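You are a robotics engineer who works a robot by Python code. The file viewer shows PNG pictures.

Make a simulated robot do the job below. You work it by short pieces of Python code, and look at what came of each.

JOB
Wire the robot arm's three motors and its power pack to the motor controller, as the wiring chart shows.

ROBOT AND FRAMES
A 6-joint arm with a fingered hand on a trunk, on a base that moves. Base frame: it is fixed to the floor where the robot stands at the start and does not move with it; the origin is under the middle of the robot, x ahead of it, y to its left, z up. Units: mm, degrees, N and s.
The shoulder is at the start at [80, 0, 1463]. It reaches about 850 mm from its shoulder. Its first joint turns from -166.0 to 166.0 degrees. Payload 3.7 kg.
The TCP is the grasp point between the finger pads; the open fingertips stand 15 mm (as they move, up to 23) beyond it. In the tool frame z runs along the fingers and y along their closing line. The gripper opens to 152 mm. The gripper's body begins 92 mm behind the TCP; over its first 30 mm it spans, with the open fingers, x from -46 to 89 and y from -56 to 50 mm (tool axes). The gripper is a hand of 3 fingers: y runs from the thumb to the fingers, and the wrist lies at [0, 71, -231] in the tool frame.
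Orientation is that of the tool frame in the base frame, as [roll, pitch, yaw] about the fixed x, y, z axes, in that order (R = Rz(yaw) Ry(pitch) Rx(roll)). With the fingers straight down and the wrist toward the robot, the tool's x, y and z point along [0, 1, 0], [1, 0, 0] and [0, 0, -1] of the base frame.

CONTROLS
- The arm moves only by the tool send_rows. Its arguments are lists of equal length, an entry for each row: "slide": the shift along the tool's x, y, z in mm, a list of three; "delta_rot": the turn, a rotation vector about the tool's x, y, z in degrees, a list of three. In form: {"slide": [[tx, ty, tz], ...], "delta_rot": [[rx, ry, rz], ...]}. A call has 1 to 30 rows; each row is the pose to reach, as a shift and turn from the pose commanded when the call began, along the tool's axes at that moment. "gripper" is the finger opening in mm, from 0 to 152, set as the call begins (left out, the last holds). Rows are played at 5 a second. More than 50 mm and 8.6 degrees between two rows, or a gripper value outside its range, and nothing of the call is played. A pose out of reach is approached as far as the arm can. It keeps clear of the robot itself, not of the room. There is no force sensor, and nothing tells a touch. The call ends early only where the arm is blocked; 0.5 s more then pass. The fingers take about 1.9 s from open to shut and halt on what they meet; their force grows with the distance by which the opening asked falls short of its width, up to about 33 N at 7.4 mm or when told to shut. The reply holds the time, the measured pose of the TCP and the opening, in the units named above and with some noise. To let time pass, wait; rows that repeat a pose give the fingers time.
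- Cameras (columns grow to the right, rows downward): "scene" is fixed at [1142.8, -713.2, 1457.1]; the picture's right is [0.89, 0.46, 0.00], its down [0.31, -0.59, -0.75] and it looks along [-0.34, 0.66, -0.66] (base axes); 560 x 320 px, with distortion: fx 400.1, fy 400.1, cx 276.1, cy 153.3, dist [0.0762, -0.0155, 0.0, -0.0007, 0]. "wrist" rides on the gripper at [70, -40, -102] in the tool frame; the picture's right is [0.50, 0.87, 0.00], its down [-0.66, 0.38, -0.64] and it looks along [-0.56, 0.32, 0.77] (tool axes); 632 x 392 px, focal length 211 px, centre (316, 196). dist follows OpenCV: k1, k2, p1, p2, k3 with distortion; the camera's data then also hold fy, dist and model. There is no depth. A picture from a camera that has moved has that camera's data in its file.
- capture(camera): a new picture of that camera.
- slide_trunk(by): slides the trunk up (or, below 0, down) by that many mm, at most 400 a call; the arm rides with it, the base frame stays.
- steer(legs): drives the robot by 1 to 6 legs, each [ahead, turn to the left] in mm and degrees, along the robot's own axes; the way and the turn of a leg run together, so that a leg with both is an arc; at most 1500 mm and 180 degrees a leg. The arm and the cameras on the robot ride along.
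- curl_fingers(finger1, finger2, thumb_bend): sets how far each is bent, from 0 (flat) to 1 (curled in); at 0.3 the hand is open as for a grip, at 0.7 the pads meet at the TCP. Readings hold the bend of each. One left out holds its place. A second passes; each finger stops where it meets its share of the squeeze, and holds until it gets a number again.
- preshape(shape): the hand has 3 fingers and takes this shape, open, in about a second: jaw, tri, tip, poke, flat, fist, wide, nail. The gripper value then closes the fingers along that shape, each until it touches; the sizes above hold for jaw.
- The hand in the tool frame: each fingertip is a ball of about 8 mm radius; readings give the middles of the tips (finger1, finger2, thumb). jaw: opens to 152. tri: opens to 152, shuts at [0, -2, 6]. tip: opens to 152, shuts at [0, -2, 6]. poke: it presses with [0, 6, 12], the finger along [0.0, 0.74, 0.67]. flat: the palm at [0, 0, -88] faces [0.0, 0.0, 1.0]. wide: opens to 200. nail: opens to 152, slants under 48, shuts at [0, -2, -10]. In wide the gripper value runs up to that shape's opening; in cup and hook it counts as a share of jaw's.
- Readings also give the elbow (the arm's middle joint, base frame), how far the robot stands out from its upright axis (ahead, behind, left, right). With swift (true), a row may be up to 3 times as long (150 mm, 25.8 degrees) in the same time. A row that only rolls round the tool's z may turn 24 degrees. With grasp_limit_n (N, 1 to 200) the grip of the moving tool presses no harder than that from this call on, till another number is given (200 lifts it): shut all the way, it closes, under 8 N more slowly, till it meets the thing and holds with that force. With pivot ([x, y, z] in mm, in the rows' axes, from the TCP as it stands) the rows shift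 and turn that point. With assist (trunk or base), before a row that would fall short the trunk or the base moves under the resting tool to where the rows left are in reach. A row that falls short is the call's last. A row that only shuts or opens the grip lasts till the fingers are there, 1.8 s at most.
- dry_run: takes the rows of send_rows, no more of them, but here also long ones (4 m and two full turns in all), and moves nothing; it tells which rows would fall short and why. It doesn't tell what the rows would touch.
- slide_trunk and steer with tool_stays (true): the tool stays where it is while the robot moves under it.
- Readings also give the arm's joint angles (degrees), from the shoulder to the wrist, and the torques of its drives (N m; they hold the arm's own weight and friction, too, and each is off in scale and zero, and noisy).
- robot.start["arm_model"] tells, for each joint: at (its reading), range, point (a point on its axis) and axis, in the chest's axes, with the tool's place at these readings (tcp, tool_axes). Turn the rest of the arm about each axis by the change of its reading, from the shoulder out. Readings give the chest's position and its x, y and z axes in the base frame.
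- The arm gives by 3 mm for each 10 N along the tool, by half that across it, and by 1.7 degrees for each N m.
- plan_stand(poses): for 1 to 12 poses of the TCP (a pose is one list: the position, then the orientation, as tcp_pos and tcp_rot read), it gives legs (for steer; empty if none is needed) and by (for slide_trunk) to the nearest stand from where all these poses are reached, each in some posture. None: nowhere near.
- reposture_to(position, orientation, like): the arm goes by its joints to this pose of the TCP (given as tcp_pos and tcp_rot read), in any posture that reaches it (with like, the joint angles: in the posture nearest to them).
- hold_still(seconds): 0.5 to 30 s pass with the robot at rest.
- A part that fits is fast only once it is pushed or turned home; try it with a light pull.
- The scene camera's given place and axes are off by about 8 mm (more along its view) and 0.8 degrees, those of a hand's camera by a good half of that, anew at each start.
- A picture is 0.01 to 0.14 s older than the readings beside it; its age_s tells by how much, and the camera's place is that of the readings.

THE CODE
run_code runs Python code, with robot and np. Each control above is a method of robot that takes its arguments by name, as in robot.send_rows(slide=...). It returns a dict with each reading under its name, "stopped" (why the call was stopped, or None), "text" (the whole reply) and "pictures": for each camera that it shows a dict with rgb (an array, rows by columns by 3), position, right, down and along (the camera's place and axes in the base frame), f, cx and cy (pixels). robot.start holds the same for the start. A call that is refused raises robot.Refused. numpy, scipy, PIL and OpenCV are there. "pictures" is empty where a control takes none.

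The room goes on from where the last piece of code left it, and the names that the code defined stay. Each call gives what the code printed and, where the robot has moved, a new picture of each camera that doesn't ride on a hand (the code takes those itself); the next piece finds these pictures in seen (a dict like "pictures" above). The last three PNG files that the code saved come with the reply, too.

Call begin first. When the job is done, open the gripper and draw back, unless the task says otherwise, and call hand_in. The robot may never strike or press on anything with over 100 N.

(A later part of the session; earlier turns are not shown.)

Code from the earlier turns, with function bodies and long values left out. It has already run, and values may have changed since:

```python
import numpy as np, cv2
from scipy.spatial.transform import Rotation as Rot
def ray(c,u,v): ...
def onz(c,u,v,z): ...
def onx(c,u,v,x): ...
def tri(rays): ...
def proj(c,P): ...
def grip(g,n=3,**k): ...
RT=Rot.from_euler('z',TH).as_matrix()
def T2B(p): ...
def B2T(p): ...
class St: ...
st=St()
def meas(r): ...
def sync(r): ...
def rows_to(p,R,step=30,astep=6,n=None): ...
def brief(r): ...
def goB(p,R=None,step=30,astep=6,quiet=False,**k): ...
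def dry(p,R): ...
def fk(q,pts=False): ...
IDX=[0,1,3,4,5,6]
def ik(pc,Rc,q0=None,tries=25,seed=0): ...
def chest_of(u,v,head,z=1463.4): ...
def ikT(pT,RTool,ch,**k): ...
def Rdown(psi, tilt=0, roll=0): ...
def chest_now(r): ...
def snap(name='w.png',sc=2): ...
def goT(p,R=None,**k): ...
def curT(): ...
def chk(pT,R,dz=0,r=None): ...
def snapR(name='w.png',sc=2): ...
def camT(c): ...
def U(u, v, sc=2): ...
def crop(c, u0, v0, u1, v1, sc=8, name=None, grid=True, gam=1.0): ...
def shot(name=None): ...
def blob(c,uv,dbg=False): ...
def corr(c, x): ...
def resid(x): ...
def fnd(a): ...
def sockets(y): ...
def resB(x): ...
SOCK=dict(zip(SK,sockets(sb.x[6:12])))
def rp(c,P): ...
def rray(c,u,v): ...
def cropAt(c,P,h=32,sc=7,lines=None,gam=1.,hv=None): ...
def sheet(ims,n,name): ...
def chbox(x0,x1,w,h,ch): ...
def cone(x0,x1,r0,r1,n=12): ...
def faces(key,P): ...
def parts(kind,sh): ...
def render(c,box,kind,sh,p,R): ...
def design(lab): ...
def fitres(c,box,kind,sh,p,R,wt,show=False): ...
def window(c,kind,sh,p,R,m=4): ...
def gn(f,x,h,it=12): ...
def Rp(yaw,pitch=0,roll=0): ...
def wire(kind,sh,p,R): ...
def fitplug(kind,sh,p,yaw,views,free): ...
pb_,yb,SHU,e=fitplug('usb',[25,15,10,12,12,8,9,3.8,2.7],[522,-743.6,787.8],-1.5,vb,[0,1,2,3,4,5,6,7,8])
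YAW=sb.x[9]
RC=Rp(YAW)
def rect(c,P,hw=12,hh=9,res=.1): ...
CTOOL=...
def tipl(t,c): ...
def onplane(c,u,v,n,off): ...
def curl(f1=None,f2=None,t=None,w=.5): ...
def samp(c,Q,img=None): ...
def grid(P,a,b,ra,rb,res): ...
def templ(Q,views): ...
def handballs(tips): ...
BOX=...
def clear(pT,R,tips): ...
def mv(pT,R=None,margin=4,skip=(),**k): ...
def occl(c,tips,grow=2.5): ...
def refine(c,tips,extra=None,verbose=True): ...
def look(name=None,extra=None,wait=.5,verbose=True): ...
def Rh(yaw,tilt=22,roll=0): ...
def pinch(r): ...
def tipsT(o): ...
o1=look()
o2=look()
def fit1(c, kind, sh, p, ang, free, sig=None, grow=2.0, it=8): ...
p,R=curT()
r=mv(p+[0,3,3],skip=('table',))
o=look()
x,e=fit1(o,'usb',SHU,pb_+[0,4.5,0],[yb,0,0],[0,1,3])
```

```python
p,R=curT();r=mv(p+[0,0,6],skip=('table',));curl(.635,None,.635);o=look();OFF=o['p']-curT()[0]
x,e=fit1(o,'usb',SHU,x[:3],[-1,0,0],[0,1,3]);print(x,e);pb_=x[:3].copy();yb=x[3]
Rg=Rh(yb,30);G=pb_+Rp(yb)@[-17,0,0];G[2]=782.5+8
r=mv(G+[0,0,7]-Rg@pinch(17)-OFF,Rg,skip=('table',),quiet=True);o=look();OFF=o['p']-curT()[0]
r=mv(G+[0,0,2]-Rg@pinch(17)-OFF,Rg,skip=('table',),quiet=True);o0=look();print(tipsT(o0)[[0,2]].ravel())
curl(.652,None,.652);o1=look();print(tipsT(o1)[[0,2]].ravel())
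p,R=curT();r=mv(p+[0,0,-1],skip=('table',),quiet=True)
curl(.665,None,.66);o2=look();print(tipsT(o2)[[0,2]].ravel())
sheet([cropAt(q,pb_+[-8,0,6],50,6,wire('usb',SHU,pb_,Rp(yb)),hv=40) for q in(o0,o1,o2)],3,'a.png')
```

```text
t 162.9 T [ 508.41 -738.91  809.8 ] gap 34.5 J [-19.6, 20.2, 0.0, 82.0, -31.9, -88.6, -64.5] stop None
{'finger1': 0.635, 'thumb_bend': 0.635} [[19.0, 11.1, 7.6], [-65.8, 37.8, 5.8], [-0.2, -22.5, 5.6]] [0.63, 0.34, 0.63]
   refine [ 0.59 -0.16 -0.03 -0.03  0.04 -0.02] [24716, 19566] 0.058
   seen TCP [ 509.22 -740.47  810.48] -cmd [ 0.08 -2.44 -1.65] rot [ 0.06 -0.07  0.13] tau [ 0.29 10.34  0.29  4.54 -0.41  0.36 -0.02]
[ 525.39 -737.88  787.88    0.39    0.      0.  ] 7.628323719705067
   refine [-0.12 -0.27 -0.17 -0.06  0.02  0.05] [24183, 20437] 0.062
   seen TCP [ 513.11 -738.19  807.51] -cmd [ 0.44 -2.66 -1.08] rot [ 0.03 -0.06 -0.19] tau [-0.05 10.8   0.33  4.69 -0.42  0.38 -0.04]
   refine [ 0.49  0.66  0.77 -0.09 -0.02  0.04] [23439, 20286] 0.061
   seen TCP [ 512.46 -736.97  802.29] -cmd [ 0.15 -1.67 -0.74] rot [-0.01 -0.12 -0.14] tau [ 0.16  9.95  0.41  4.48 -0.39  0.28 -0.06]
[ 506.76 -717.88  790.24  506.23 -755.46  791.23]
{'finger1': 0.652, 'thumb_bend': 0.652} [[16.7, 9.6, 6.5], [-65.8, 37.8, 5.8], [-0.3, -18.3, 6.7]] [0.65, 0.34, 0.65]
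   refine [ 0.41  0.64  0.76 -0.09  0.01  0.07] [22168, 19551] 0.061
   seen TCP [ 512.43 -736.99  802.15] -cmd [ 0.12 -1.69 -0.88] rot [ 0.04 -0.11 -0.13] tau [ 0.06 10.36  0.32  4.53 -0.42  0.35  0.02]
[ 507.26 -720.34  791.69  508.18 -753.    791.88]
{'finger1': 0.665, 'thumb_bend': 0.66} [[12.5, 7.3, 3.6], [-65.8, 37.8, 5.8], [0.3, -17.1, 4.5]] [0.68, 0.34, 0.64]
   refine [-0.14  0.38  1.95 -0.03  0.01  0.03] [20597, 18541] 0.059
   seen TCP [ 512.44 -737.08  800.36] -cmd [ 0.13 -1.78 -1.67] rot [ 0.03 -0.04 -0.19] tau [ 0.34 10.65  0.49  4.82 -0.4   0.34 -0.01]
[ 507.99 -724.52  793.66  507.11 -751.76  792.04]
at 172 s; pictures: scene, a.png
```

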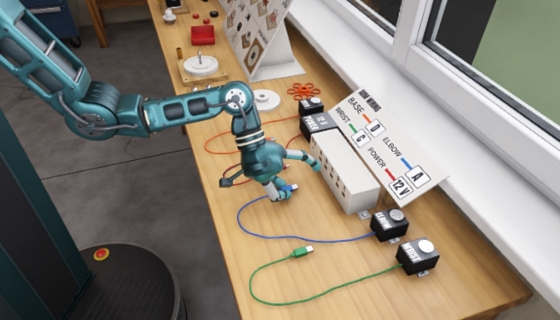

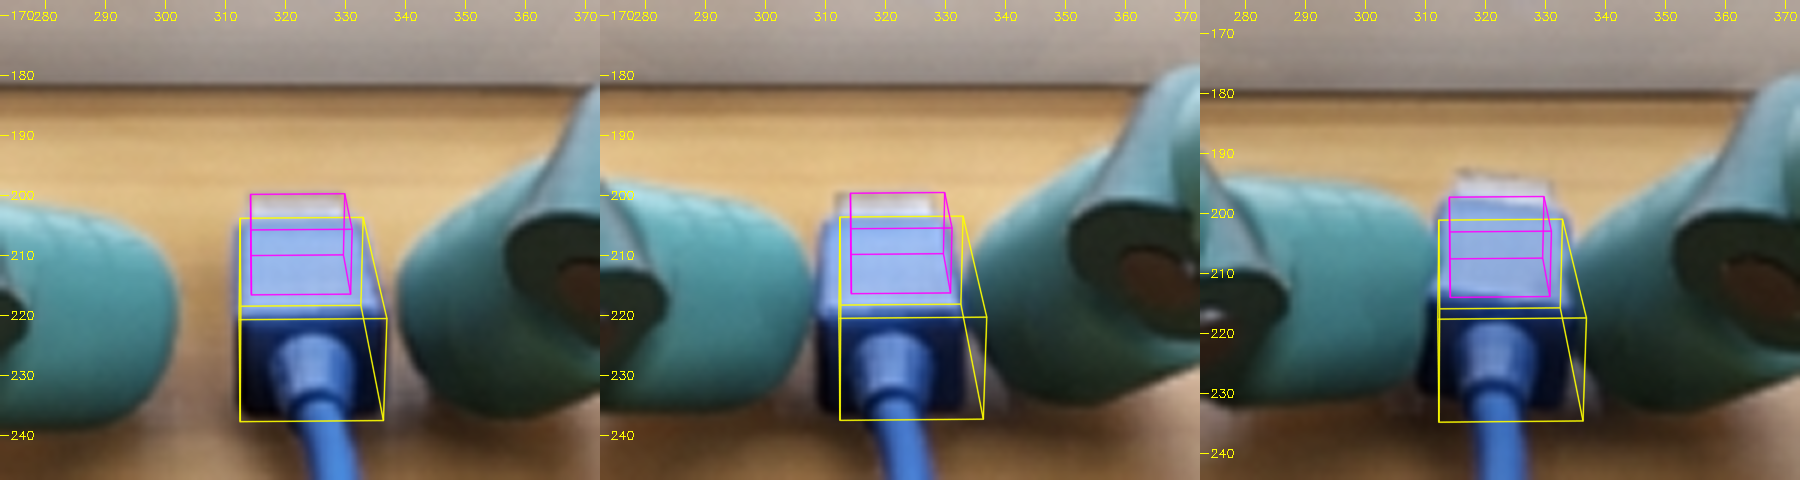

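```python
p,R=curT();r=mv(p+[0,0,12],skip=('table',),step=4);o1=look()
r=mv(p+[10,0,38],step=6);o=look('w.png');print(o['tips'])
def tool2T(o,x): 
    return o['p']+o['R']@x[0],o['R']@x[1]
def T2tool(o,p,R): return o['R'].T@(p-o['p']),o['R'].T@R
def ypr(R):
    a=Rot.from_matrix(R).as_euler('xyz',degrees=True);return np.array([a[2],-a[1],a[0]])
INH=T2tool(o2,pb_+[0.5,0,2],Rp(yb,0,4))
def fitheld(o,kind,sh,inh,sig=(1.5,3,3,4,4,8)):
    p,R=tool2T(o,inh);x,e=fit1(o,kind,sh,p,ypr(R),[0,1,2,3,4,5],sig=sig,grow=1.,it=10)
    inh=T2tool(o,x[:3],Rp(*x[3:]));mid=(o['tips'][0]+o['tips'][2])/2
    print('   plug',x,round(e,2),'pinch in plug',inh[1].T@(mid-inh[0]))
    return x,inh
x1,I1=fitheld(o1,'usb',SHU,INH);x,INH=fitheld(o,'usb',SHU,I1)
sheet([cropAt(q,z[:3]+[-10,0,0],36,12,wire('usb',SHU,z[:3],Rp(*z[3:])),hv=30) for q,z in((o1,x1),(o,x))],2,'a.png')
```

```text
t 173.2 T [ 511.48 -735.46  811.1 ] gap 12.3 J [-19.4, 20.3, 0.0, 82.4, -31.1, -87.3, -67.3] stop None
   refine [-0.27 -0.66  1.26  0.05 -0.    0.06] [22159, 19015] 0.059
   seen TCP [ 512.43 -737.09  812.79] -cmd [ 0.12 -1.8  -1.24] rot [ 0.01 -0.03 -0.19] tau [ 0.24 10.43  0.39  4.54 -0.38  0.42  0.  ]
t 175.1 T [ 523.25 -736.99  837.8 ] gap 12.4 J [-19.8, 22.9, 0.0, 84.0, -31.1, -91.1, -69.2] stop None
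   refine [-0.06  0.47  1.1   0.01 -0.02  0.06] [15764, 19175] 0.062
   seen TCP [ 524.06 -737.26  839.06] -cmd [ 1.75 -1.96 -0.97] rot [-0.01 -0.06 -0.17] tau [ 0.25 10.86  0.35  4.57 -0.4   0.41 -0.02]
[[ 12.5   7.3   3.6]
 [-65.8  37.8   5.8]
 [  0.3 -17.1   4.5]]
   plug [ 524.43 -737.74  803.32   -2.61    2.59    7.73] 7.0 pinch in plug [-16.75  -0.81   2.86]
   plug [ 535.89 -737.64  829.99   -1.91    3.44    7.83] 6.36 pinch in plug [-16.56  -0.88   2.71]
at 176 s; pictures: scene, w.png, a.png
```

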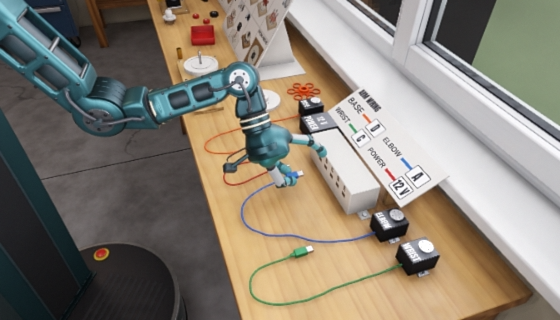

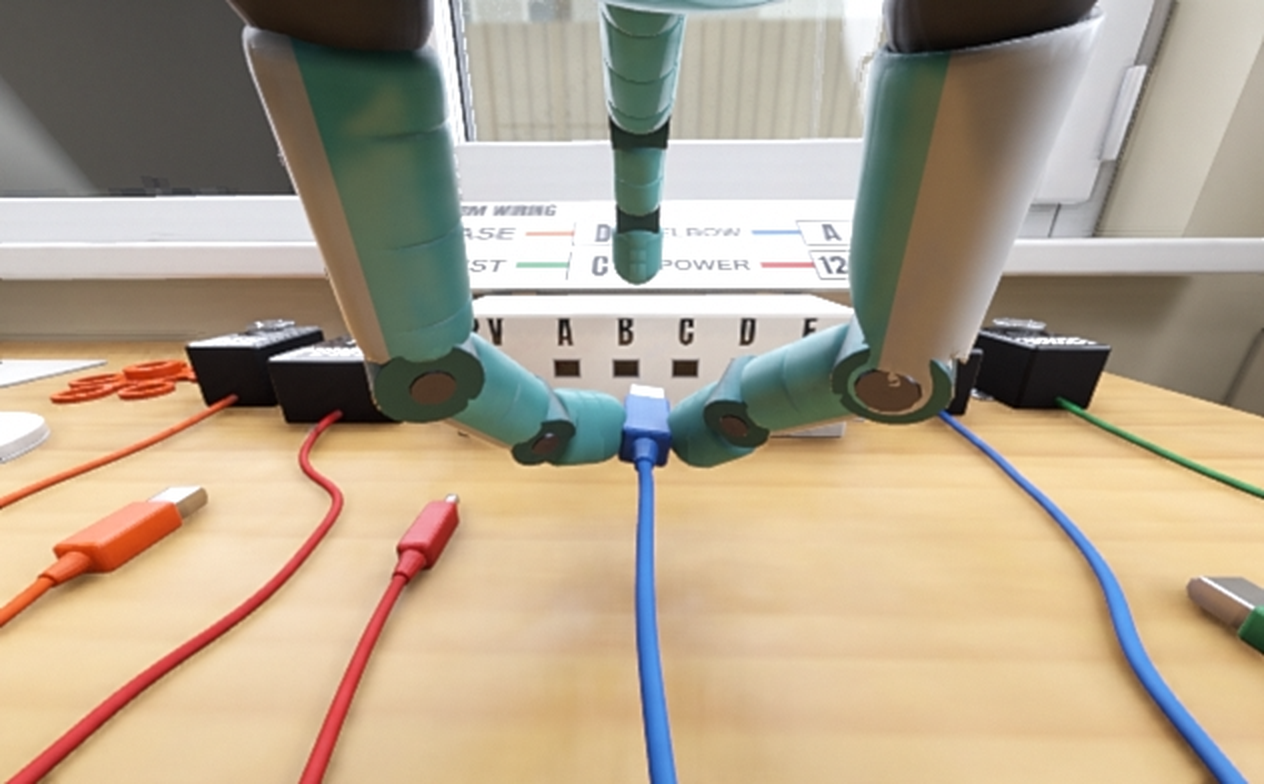

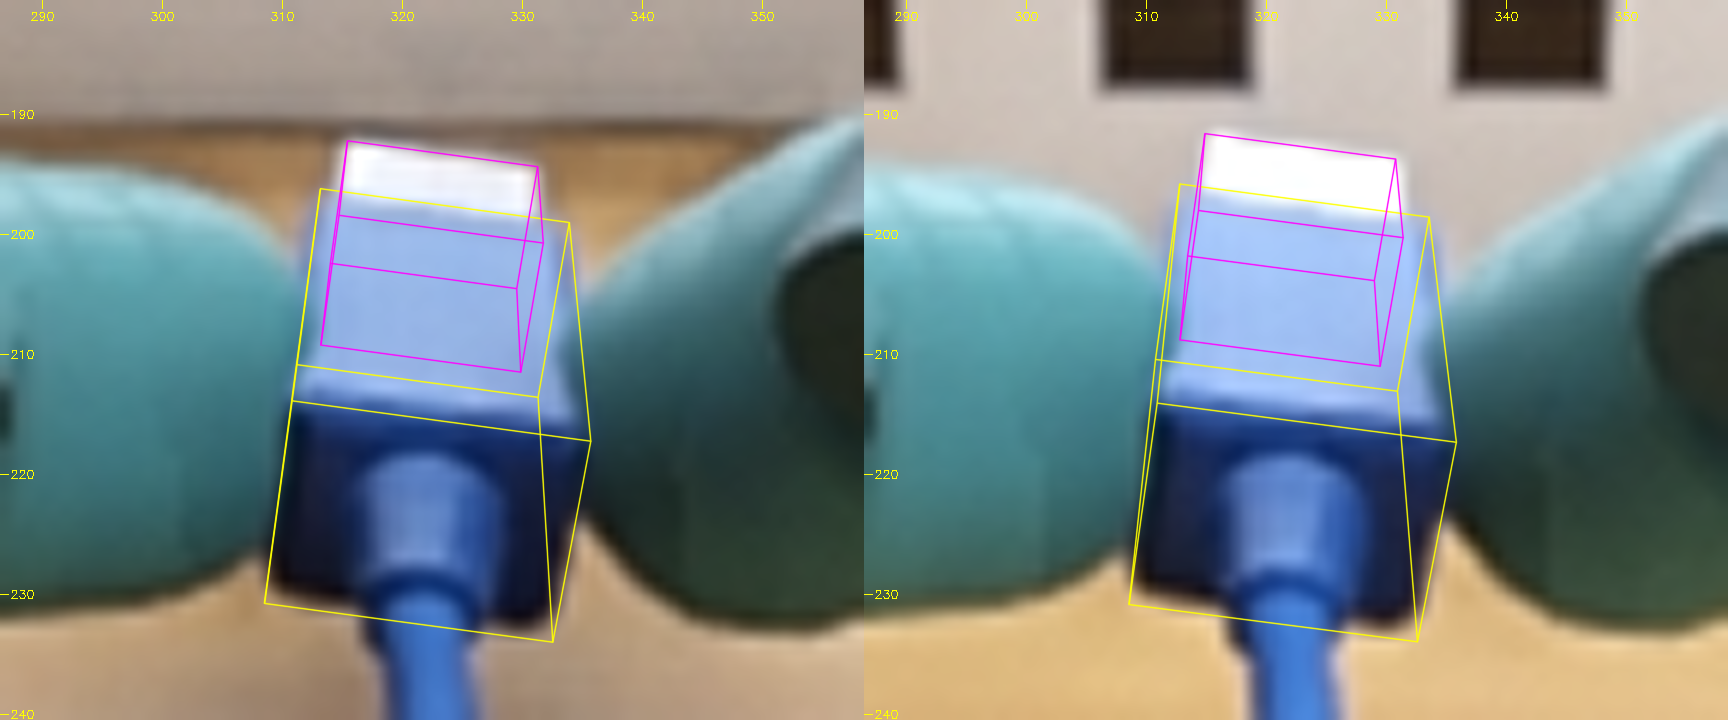

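```python
xb,_=fitheld(o0,'usb',SHU,T2tool(o0,pb_,Rp(yb)));print('table truth',pb_,yb)
def plugmask(o_like,kind,sh,inh,grow=3):
    P=np.vstack([q for k,q in parts(kind,sh)])@inh[1].T+inh[0];uv=np.array([proj(CTOOL,q) for q in P]);mk=np.zeros((392,632),np.uint8)
    cv2.fillConvexPoly(mk,cv2.convexHull(np.round(uv).astype(np.int32)),1)
    return cv2.dilate(mk,np.ones((2*grow+1,2*grow+1),np.uint8))
def aim(o,kind,sh,inh,sock,s,pitch=0,dy=0,dz=0,roll=0):
    # command that puts the nose tip s mm before the socket's face
    Rpl=Rp(YAW,pitch,roll);tip=SOCK[sock]+RC@[-s,dy,dz];pp=tip-Rpl@[sh[3],0,0]
    R=Rpl@inh[1].T;p=pp-R@inh[0]
    pc,Rc=o['cmd']
    return p-(o['p']-pc),Rc@o['R'].T@R
def rel(x,sh,sock):
    tip=x[:3]+Rp(*x[3:])@[sh[3],0,0];d=RC.T@(tip-SOCK[sock]);print('   tip vs socket (in, left, up)',d,'ypr',x[3:]-[YAW,0,0]);return d
p,R=aim(o,'usb',SHU,INH,'A',22,pitch=1.5);print(p,clear(p,R,st.last['fingertips']))
pc,Rc=curT()
r=mv([pc[0],p[1],p[2]+3],R,step=10);r=mv(p,R,step=10)
o=look('w.png',plugmask(o,'usb',SHU,INH));x,INH=fitheld(o,'usb',SHU,INH);rel(x,SHU,'A')
def sockwire(k):
    if k=='12': return [([SOCK[k]+RC@[0,3.2*np.cos(a),3.2*np.sin(a)] for a in np.linspace(0,6.283,20)],(0,255,0))]
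    return [([SOCK[k]+RC@[0,a*6.5,b*4.5] for a,b in((1,1),(1,-1),(-1,-1),(-1,1),(1,1))],(0,255,0))]
def view(o,x,kind,sh,k,name='a.png'):
    P=x[:3]+[-3,0,3]
    sheet([cropAt(o,P,36,12,None,hv=34),cropAt(o,P,36,12,wire(kind,sh,x[:3],Rp(*x[3:]))+sockwire(k),hv=34)],2,name)
view(o,x,'usb',SHU,'A')
```

```text
plug [ 523.99 -737.42  788.55    1.5    -0.23   -0.75] 7.07 pinch in plug [-17.48   1.18   2.13]
table truth [ 525.39 -737.88  787.88] 0.38664783469680475
[ 564.5  -696.18  832.36] {'ctl': np.float64(2.8481294484963655), 'pow': np.float64(75.77898635242764), 'base': np.float64(159.9863722665911), 'elbow': np.float64(143.34827554944994), 'wrist': np.float64(215.78226971968115), 'chart': np.float64(37.73027463822177), 'table': np.float64(33.696490048077294)}
t 176.9 T [ 520.18 -697.37  834.  ] gap 12.3 J [-28.9, 21.8, 0.0, 83.2, -40.9, -94.0, -63.7] stop None
Traceback (most recent call last):
  File "code36", line 17, in <module>
    r=mv([pc[0],p[1],p[2]+3],R,step=10);r=mv(p,R,step=10)
                                          ~~^^^^^^^^^^^^^
  File "code29", line 25, in mv
    if bad: raise RuntimeError(f'too near {bad}')
            ^^^^^^^^^^^^^^^^^^^^^^^^^^^^^^^^^^^^^
RuntimeError: too near {'ctl': np.float64(2.8)}
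at 177 s; pictures: scene
```

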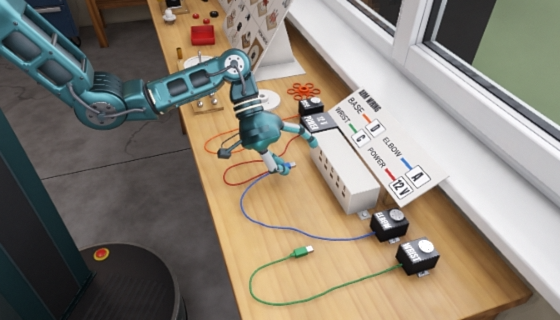

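```python
BOX['chart']=([682,-900,780],[800,-575,856]);BOX['chart2']=([692,-900,780],[800,-575,867]);BOX['chart3']=([705,-900,780],[800,-575,880])
curl(None,.29)
o=look(None,plugmask(o,'usb',SHU,INH));x,INH=fitheld(o,'usb',SHU,INH);rel(x,SHU,'A')
p,R=aim(o,'usb',SHU,INH,'A',22,pitch=1.5);print(p,clear(p,R,st.last['fingertips']))
r=mv(p,R,step=10)
o=look('w.png',plugmask(o,'usb',SHU,INH));x,INH=fitheld(o,'usb',SHU,INH);rel(x,SHU,'A')
def sockwire(k):
    if k=='12': return [([SOCK[k]+RC@[0,3.2*np.cos(a),3.2*np.sin(a)] for a in np.linspace(0,6.283,20)],(0,255,0))]
    return [([SOCK[k]+RC@[0,a*6.5,b*4.5] for a,b in((1,1),(1,-1),(-1,-1),(-1,1),(1,1))],(0,255,0))]
def view(o,x,kind,sh,k,name='a.png'):
    P=x[:3]+[-3,0,3]
    sheet([cropAt(o,P,36,12,None,hv=34),cropAt(o,P,36,12,wire(kind,sh,x[:3],Rp(*x[3:]))+sockwire(k),hv=34)],2,name)
view(o,x,'usb',SHU,'A')
```

```text
{'finger2': 0.29} [[14.1, 7.3, 7.4], [-75.5, 43.1, 5.2], [0.5, -16.1, 4.2]] [0.65, 0.28, 0.64]
   refine [ 0.18  0.36 -0.07 -0.    0.07  0.02] [17043, 19176] 0.055
   seen TCP [ 522.33 -698.47  834.13] -cmd [ 0.02 -2.29 -1.23] rot [ 0.15 -0.07 -0.09] tau [ 0.29 10.63  0.59  4.66 -0.59  0.31 -0.01]
   plug [ 534.24 -700.18  825.16   -1.52    6.57  -16.9 ] 6.54 pinch in plug [-16.61  -0.7    1.75]
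   tip vs socket (in, left, up) [-65.55  -1.46   4.13] ypr [ -0.29   6.57 -16.9 ]
[ 566.58 -698.84  833.2 ] {'ctl': np.float64(3.293214478090931), 'pow': np.float64(79.13725598545864), 'base': np.float64(168.20267998282418), 'elbow': np.float64(132.2623358652033), 'wrist': np.float64(202.86832808847825), 'chart': np.float64(26.22079406613061), 'table': np.float64(33.32590469170793), 'chart2': np.float64(35.53975228845877), 'chart3': np.float64(48.53975228845877)}
Traceback (most recent call last):
  File "code37", line 6, in <module>
    r=mv(p,R,step=10)
  File "code29", line 25, in mv
    if bad: raise RuntimeError(f'too near {bad}')
            ^^^^^^^^^^^^^^^^^^^^^^^^^^^^^^^^^^^^^
RuntimeError: too near {'ctl': np.float64(3.3)}
at 179 s; pictures: scene
```

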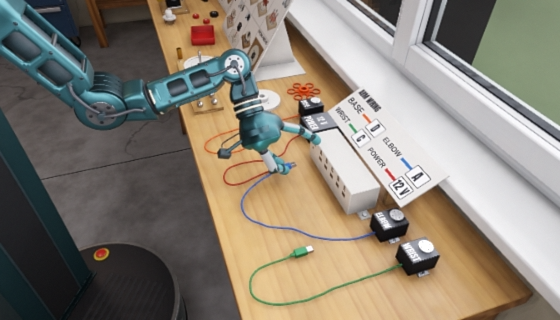

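```python
def sockwire(k):
    if k=='12': return [([SOCK[k]+RC@[0,3.2*np.cos(a),3.2*np.sin(a)] for a in np.linspace(0,6.283,20)],(0,255,0))]
    return [([SOCK[k]+RC@[0,a*6.5,b*4.5] for a,b in((1,1),(1,-1),(-1,-1),(-1,1),(1,1))],(0,255,0))]
def view(o,x,kind,sh,k,name='a.png'):
    P=x[:3]+[-3,0,3]
    sheet([cropAt(o,P,36,12,None,hv=34),cropAt(o,P,36,12,wire(kind,sh,x[:3],Rp(*x[3:]))+sockwire(k),hv=34)],2,name)
o=look('w.png',plugmask(o,'usb',SHU,INH),wait=2);x,INH=fitheld(o,'usb',SHU,INH);rel(x,SHU,'A');view(o,x,'usb',SHU,'A');print(st.last['text'])
```

```text
refine [ 0.19  0.36 -0.08 -0.    0.06  0.02] [16969, 19175] 0.056
   seen TCP [ 522.32 -698.48  834.14] -cmd [ 0.02 -2.29 -1.22] rot [ 0.15 -0.07 -0.09] tau [ 0.09 10.95  0.53  4.38 -0.54  0.3  -0.02]
   plug [ 534.23 -700.19  825.17   -1.52    6.57  -16.92] 6.61 pinch in plug [-16.61  -0.7    1.75]
   tip vs socket (in, left, up) [-65.56  -1.47   4.14] ypr [ -0.29   6.57 -16.92]
time_s: 181.0
tcp_pos: [864.5, -101.0, 834.0]
tcp_rot: [172.4, 27.8, -162.6]
finger_gap: 13.7
shape: fingers
bend: [0.65, 0.28, 0.64]
fingertips: [[14.1, 7.3, 7.4], [-75.5, 43.1, 5.2], [0.5, -16.1, 4.2]]
joint angles: [-28.8, 21.8, 0.0, 83.1, -40.8, -93.9, -63.7]
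joint torques: [0.09, 10.95, 0.53, 4.38, -0.54, 0.3, -0.02]
elbow: [555.7, -275.5, 1010.3]
trunk travel left (down, up): [-673.0, 167.0]
robot x, y, heading: [361.0, -397.2, 13.6]
stands out: [640.0, 268.0, 304.0, 304.0]
chest position: [359.0, -399.9, 1313.6]
chest axes: [[0.9717, 0.2362, 0.0], [-0.2362, 0.9717, -0.0001], [0.0, 0.0001, 1.0]]
at 181 s; pictures: scene, w.png, a.png
```

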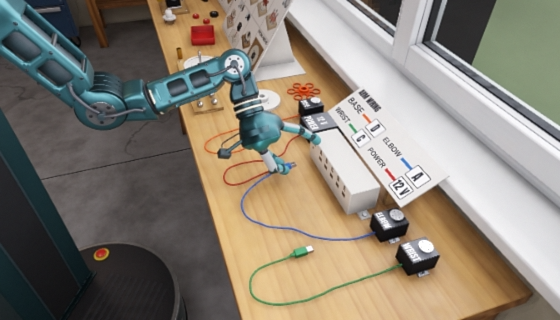

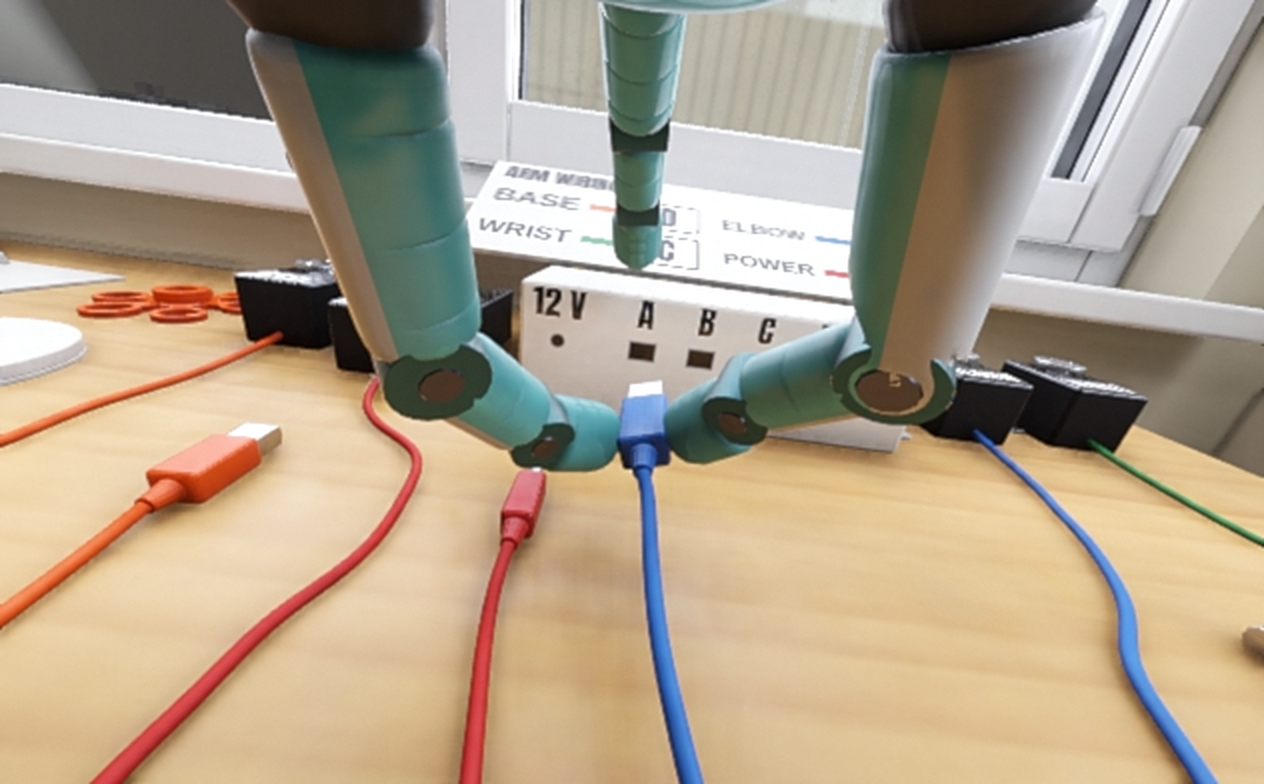

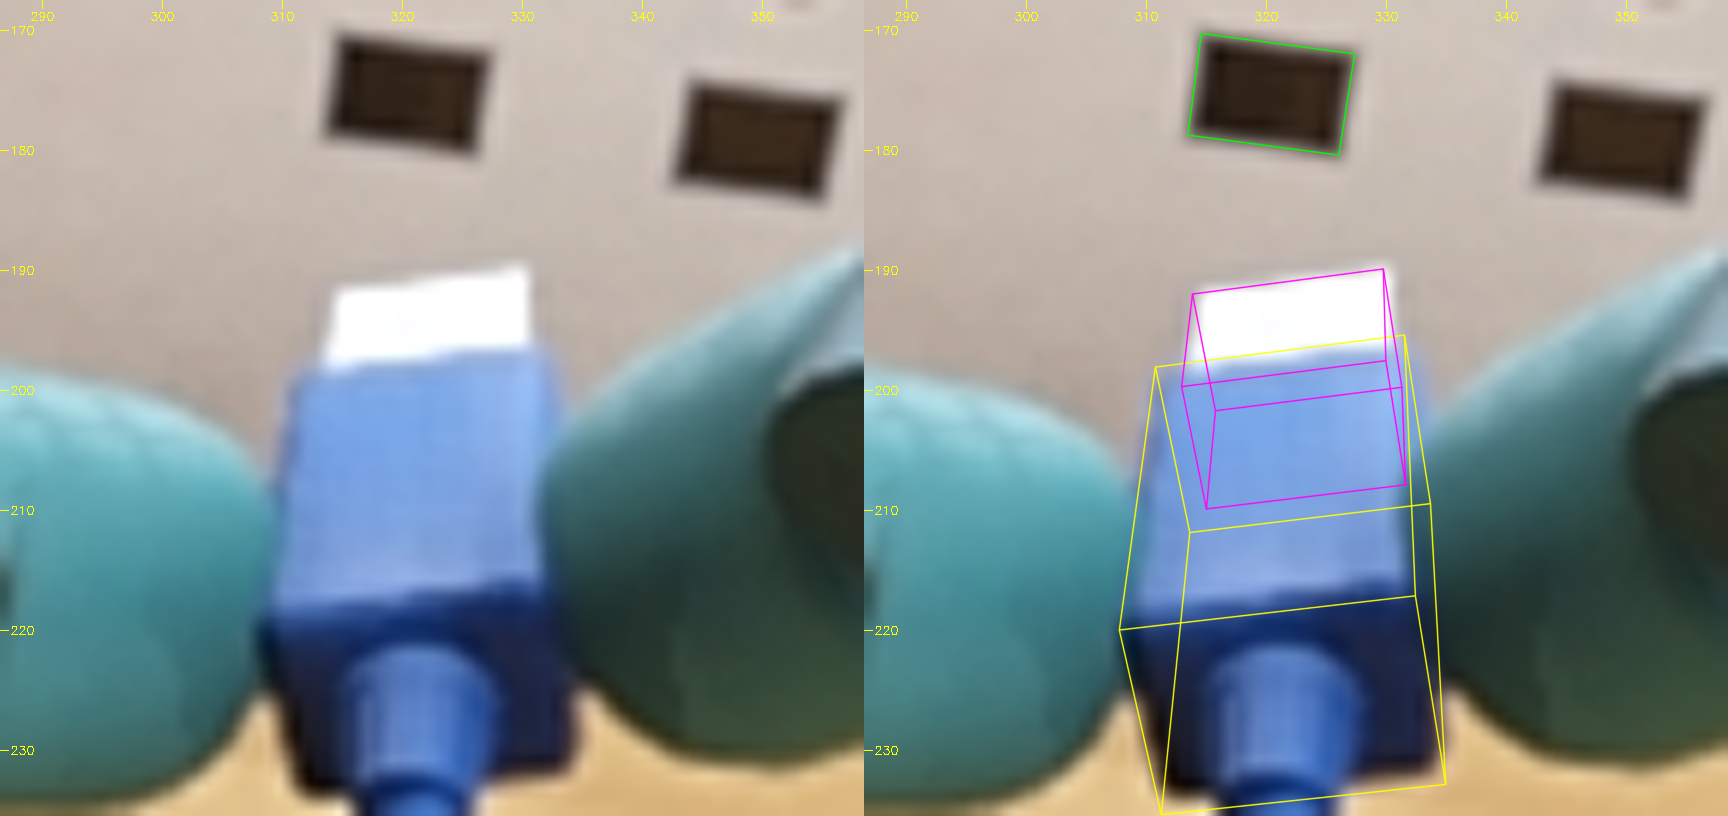

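```python
p,R=aim(o,'usb',SHU,INH,'A',60,pitch=3,dz=3);r=mv(p,R,step=10,astep=4)
def meas_held(kind,sh,sock,name=None):
    global o,x,INH
    o=look(name,plugmask(o,kind,sh,INH));x,INH=fitheld(o,kind,sh,INH);return rel(x,sh,sock)
meas_held('usb',SHU,'A')
p,R=aim(o,'usb',SHU,INH,'A',22,pitch=3);print(clear(p,R,st.last['fingertips'])['ctl']);r=mv(p,R,step=10,margin=2)
meas_held('usb',SHU,'A')
p,R=aim(o,'usb',SHU,INH,'A',8,pitch=3);r=mv(p,R,step=5,margin=2)
meas_held('usb',SHU,'A','w.png');view(o,x,'usb',SHU,'A')
```

```text
t 182.3 T [ 528.61 -699.72  832.6 ] gap 13.7 J [-20.3, 27.4, 0.0, 78.4, -23.4, -96.4, -71.7] stop None
   refine [ 0.36 -0.93 -0.09  0.01  0.02 -0.04] [19247, 18401] 0.056
   seen TCP [ 529.73 -699.86  834.11] -cmd [ 1.39 -1.84 -1.5 ] rot [-0.16  0.   -0.15] tau [ 0.16 11.31  0.4   4.66 -0.23  0.29 -0.05]
   plug [ 541.21 -698.52  824.43   -1.33    3.31   -0.57] 6.0 pinch in plug [-16.69  -0.72   1.85]
   tip vs socket (in, left, up) [-58.56   0.39   2.77] ypr [-0.1   3.31 -0.57]
4.711203897828568
t 184.0 T [ 565.39 -699.62  831.1 ] gap 13.7 J [-20.9, 34.5, 0.0, 65.1, -22.7, -91.6, -69.0] stop None
   refine [ 0.35  0.48  0.64 -0.01 -0.03  0.07] [14119, 16270] 0.063
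   seen TCP [ 564.64 -700.28  831.34] -cmd [-0.3  -0.95 -1.6 ] rot [-0.03  0.1  -0.25] tau [ 0.13 13.03  0.4   4.6  -0.23  0.27 -0.01]
   plug [ 574.32 -698.26  821.09    0.23   -0.26    1.5 ] 8.18 pinch in plug [-15.05  -0.78   1.47]
   tip vs socket (in, left, up) [-25.45   1.66  -1.27] ypr [ 1.46 -0.26  1.5 ]
t 185.7 T [ 581.69 -700.99  829.9 ] gap 13.7 J [-21.7, 35.3, 0.0, 62.8, -24.1, -87.7, -65.2] stop None
   refine [ 1.13  0.35  0.38 -0.09  0.    0.02] [11078, 15736] 0.103
   seen TCP [ 582.01 -701.68  831.34] -cmd [ 0.25 -1.13 -1.71] rot [-0.08  0.21  0.05] tau [ 0.16 13.32  0.34  4.54 -0.29  0.29 -0.01]
   plug [ 592.59 -700.87  819.4    -1.1    -1.76   -0.97] 6.77 pinch in plug [-15.51  -0.15   2.42]
   tip vs socket (in, left, up) [-7.13 -0.81 -3.25] ypr [ 0.13 -1.76 -0.97]
at 186 s; pictures: scene, w.png, a.png
```

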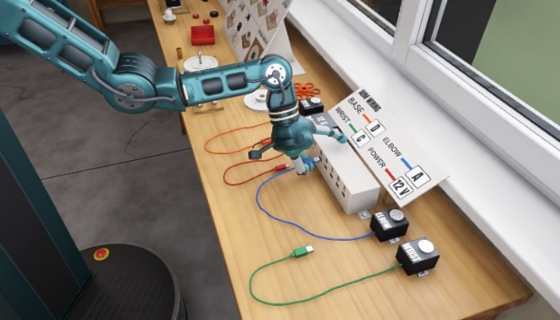

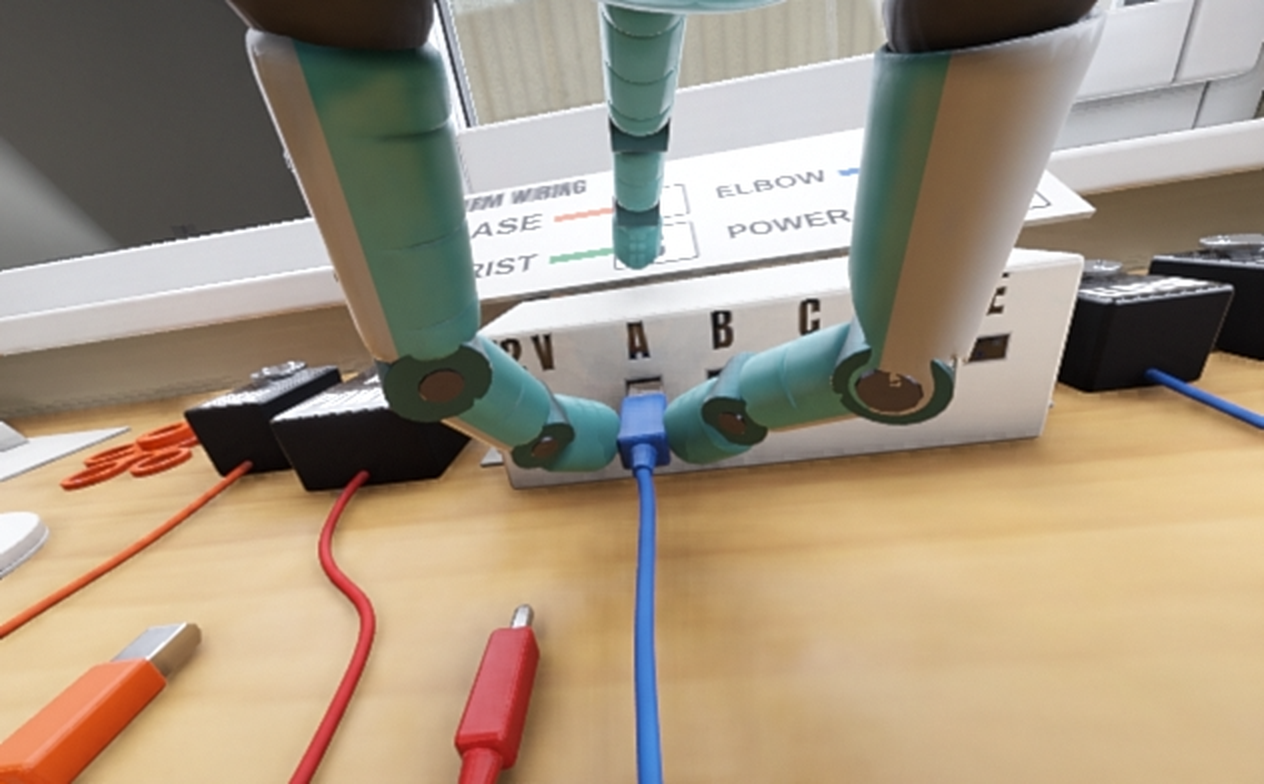

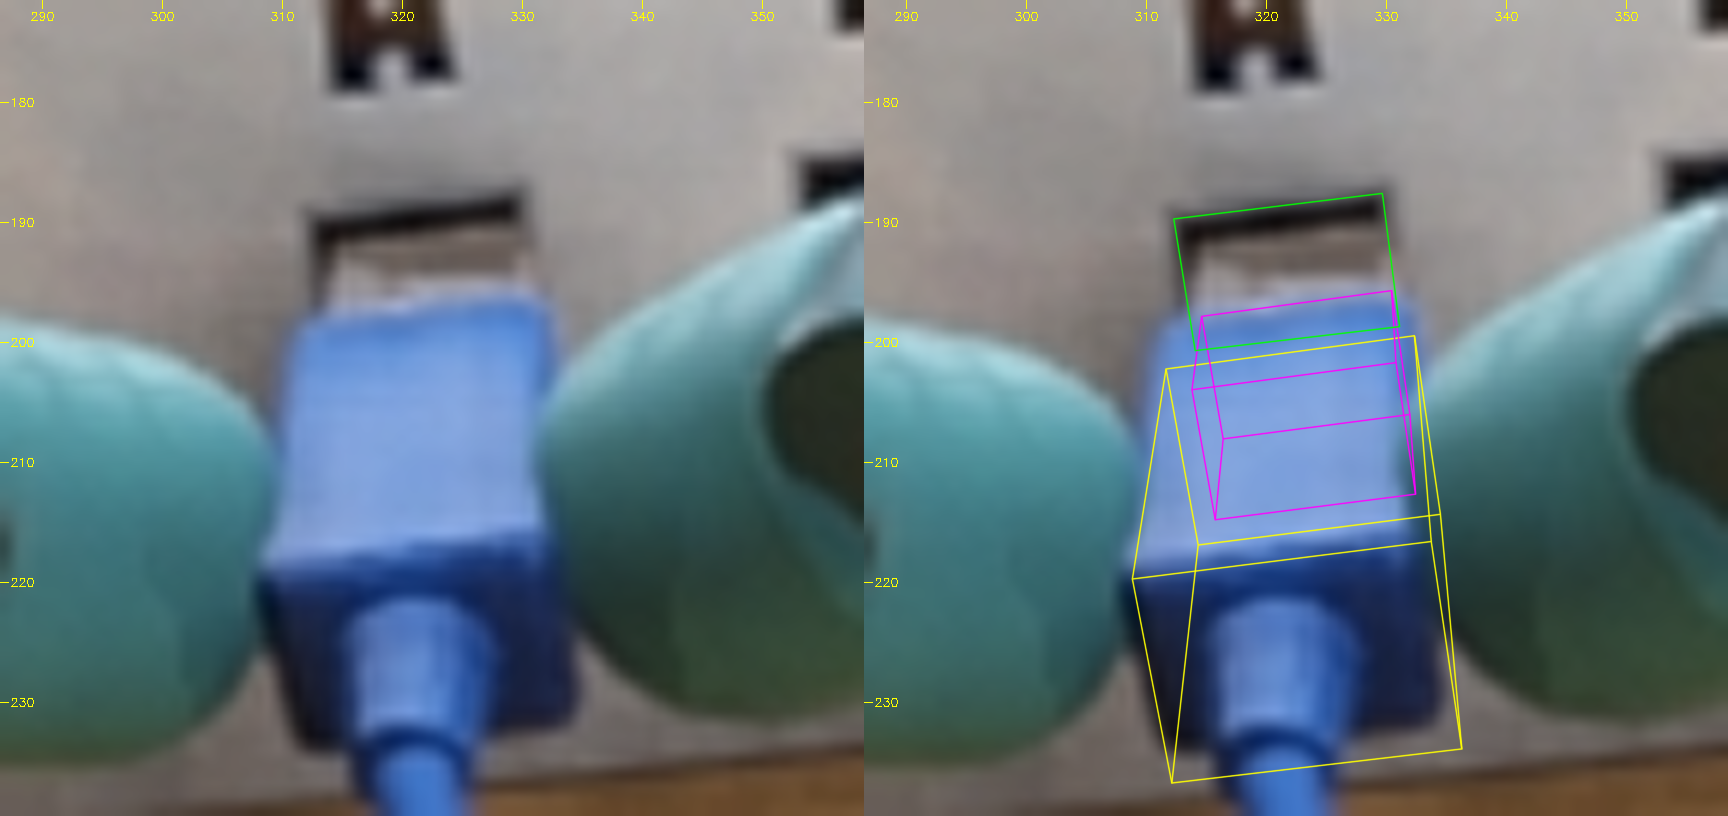

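```python
HIST=[]
def jac(q,cR):
    p,R=fk(q);pt=p+R@pinch(17);J=[]
    for i in IDX:
        q2=np.array(q,float);q2[i]+=.01;p2,R2=fk(q2);J.append((p2+R2@pinch(17)-pt)/np.radians(.01)/1000)
    return np.array(J)@(RT.T@cR).T
def tau(n=3):
    T=[]
    for _ in range(n): st.last=robot.hold_still(seconds=.5);T.append(st.last['joint torques'])
    return np.mean(T,0)
def force(t,t0):
    J=jac(st.last['joint angles'],chest_now(st.last)[1]);w_=1/np.array([.35,.4,.25,.08,.08,.05])
    return -np.linalg.lstsq(J*w_[:,None],(t-t0)[IDX]*w_,rcond=None)[0]   # force on the hand, table frame
pc,Rc=curT();r=mv(pc+[-50,0,0],step=10,margin=2)
INH=T2tool(o,np.array([593.,-700.9,821.8]),Rp(-1.3,3.5,-.5))
meas_held('usb',SHU,'A');I_a=INH
meas_held('usb',SHU,'A');view(o,x,'usb',SHU,'A');REF=o
def debias(inh,d=1.5):
    n=inh[0]-CTOOL['position'];return (inh[0]+d*n/np.linalg.norm(n),inh[1])
IH=debias(INH)
def pose_of(o,inh):
    p,R=tool2T(o,inh);return np.r_[p,ypr(R)]
rel(pose_of(o,IH),SHU,'A')
```

```text
t 187.6 T [ 531.24 -701.78  830.4 ] gap 13.7 J [-20.4, 25.6, 0.0, 79.9, -23.9, -94.1, -69.4] stop None
   refine [ 0.7   0.47 -0.16 -0.02  0.01  0.04] [18846, 18690] 0.055
   seen TCP [ 531.9  -702.39  831.76] -cmd [ 0.14 -1.84 -1.3 ] rot [-0.12  0.22  0.04] tau [ 0.22 12.17  0.42  4.4  -0.25  0.32 -0.03]
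   plug [ 543.31 -701.21  822.89   -1.71    5.75   -0.48] 5.94 pinch in plug [-16.19  -0.68   1.46]
   tip vs socket (in, left, up) [-56.44  -2.34   1.7 ] ypr [-0.48  5.75 -0.48]
   refine [ 0.72  0.51 -0.16 -0.01  0.01  0.04] [18779, 18683] 0.058
   seen TCP [ 532.06 -702.36  831.78] -cmd [ 0.3  -1.81 -1.27] rot [-0.12  0.22  0.04] tau [ 0.22 11.82  0.1   4.58 -0.25  0.32 -0.03]
   plug [ 543.46 -701.18  822.9    -1.71    5.77   -0.48] 6.3 pinch in plug [-16.18  -0.69   1.47]
   tip vs socket (in, left, up) [-56.29  -2.3    1.72] ypr [-0.48  5.77 -0.48]
   tip vs socket (in, left, up) [-54.92  -2.2    1.1 ] ypr [-0.48  5.77 -0.48]
at 189 s; pictures: scene, a.png
```

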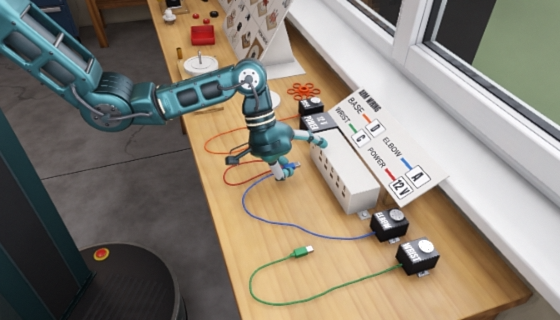

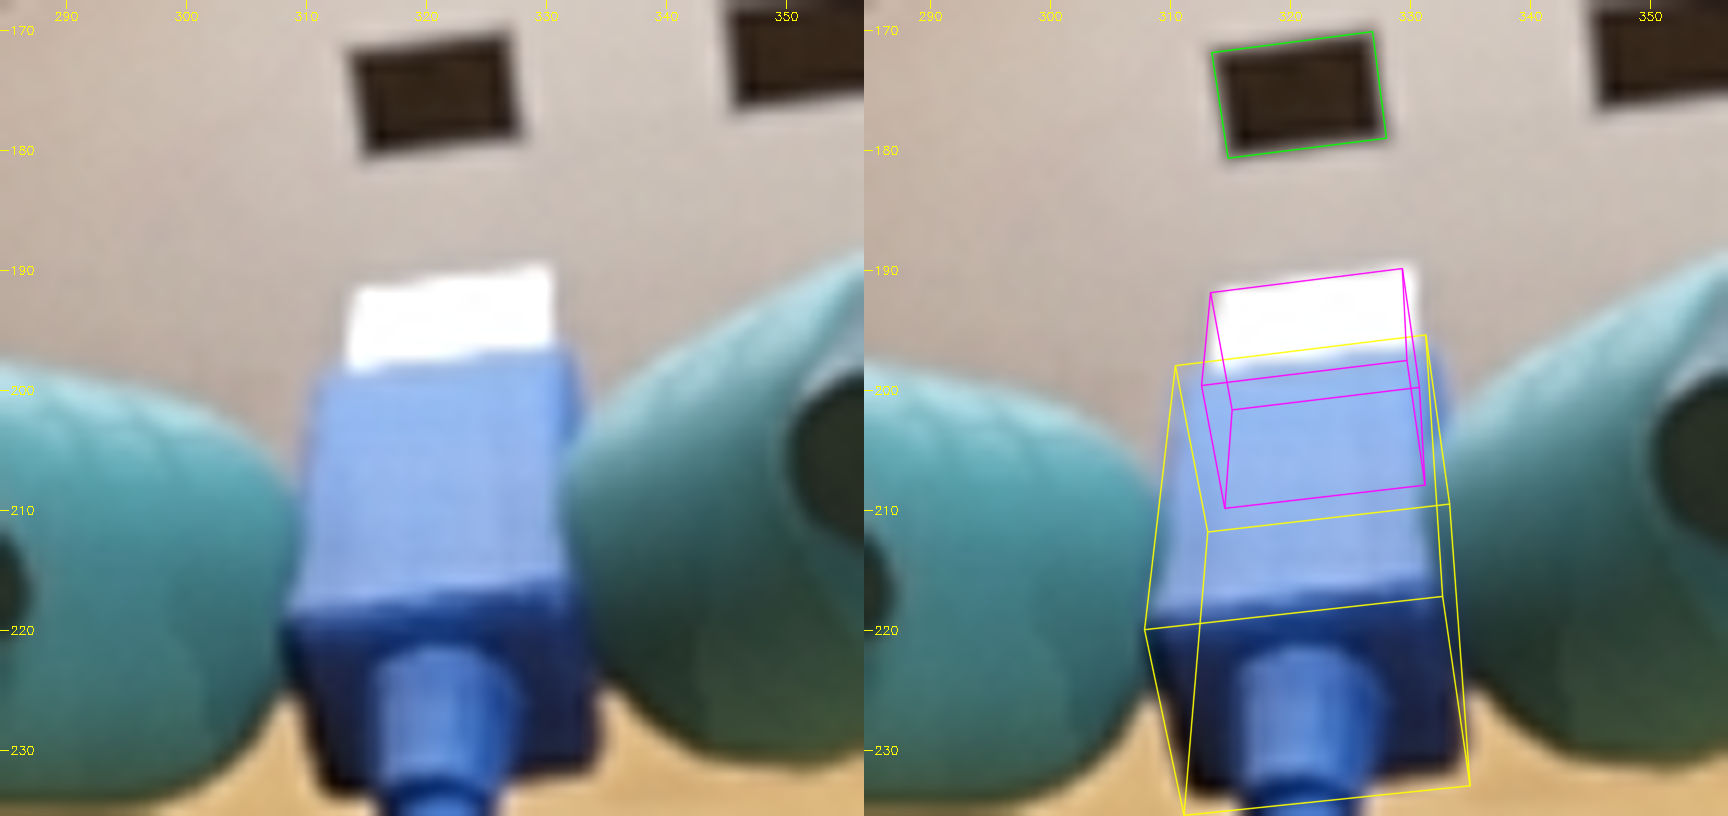

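```python
from scipy.ndimage import map_coordinates
def nose_fix(o,inh,sh,kind='usb'):
    g=o['rgb'][::-1,::-1].astype(float);g=g.min(2)
    def px(P): return rp(CTOOL,inh[0]+inh[1]@np.array(P,float))
    l,w_,h=sh[3],sh[4],sh[5]
    def edge(Ps,ts):
        pr=np.mean([[map_coordinates(g,px(P(t))[::-1][:,None],order=1)[0] for t in ts] for P in Ps],0)
        d=np.abs(np.gradient(pr));i=np.argmax(d);k=slice(max(0,i-8),i+9);return (d[k]**2*ts[k]).sum()/(d[k]**2).sum(),d[i]
    ts=np.arange(-2,2.01,.1)
    L=edge([lambda t,a=a:[a,w_/2+t,h/2] for a in(l-5,l-4,l-3,l-2.2)],ts);Rr=edge([lambda t,a=a:[a,-w_/2+t,h/2] for a in(l-5,l-4,l-3,l-2.2)],ts)
    Tp=edge([lambda t,a=a:[l,a,h/2+t] for a in np.linspace(-4,4,9)],ts)
    print('   nose edges L,R,T',np.round([L,Rr,Tp],2).tolist())
    return (inh[0]+inh[1]@[0,(L[0]+Rr[0])/2,0],inh[1]),Tp[0]
IH,tp=nose_fix(REF,debias(INH),SHU)
def step(kind,sh,sock,name=None,t0=None):
    global o,x
    t=tau(2);o=look(name,plugmask(o,kind,sh,IH),wait=0,verbose=False);o['tau']=t;x=pose_of(o,IH);HIST.append(o)
    d=RC.T@(x[:3]+Rp(*x[3:])@[sh[3],0,0]-SOCK[sock]);o['d']=d
    print('tip(in,left,up)',d,'ypr',x[3:]-[YAW,0,0],'seen-cmd',o['p']-o['cmd'][0],'F',None if t0 is None else force(t,t0),'tips',np.round(o['tips'][[0,2]].ravel(),1))
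    return d
p,R=aim(o,'usb',SHU,IH,'A',15,pitch=3);r=mv(p,R,step=10,margin=2,quiet=True);step('usb',SHU,'A')
p,R=aim(o,'usb',SHU,IH,'A',7,pitch=3);r=mv(p,R,step=4,margin=2,quiet=True);step('usb',SHU,'A')
p,_=aim(o,'usb',SHU,IH,'A',3,pitch=3);pc,Rc=curT();d=o['d'];r=mv(pc+RC@(np.array([-3,0,0])-d),step=2,margin=2,quiet=True);step('usb',SHU,'A');T0=o['tau']
view(o,x,'usb',SHU,'A')
```

```text
nose edges L,R,T [[-0.19, 7.96], [-0.78, 9.8], [0.22, 6.7]]
tip(in,left,up) [-13.75  -0.17  -0.33] ypr [-0.05  3.31  0.05] seen-cmd [ 1.49 -2.   -1.73] F None tips [ 14.1   7.3   7.4   0.5 -16.1   4.2]
tip(in,left,up) [-7.36 -0.59  0.42] ypr [-0.13  2.88  0.21] seen-cmd [ 1.14 -2.57 -1.27] F None tips [ 14.1   7.3   7.4   0.5 -16.1   4.2]
tip(in,left,up) [-3.8   0.68 -0.1 ] ypr [-0.09  2.93  0.24] seen-cmd [ 0.35 -1.89 -1.39] F None tips [ 14.1   7.3   7.4   0.5 -16.1   4.2]
at 195 s; pictures: scene, a.png
```

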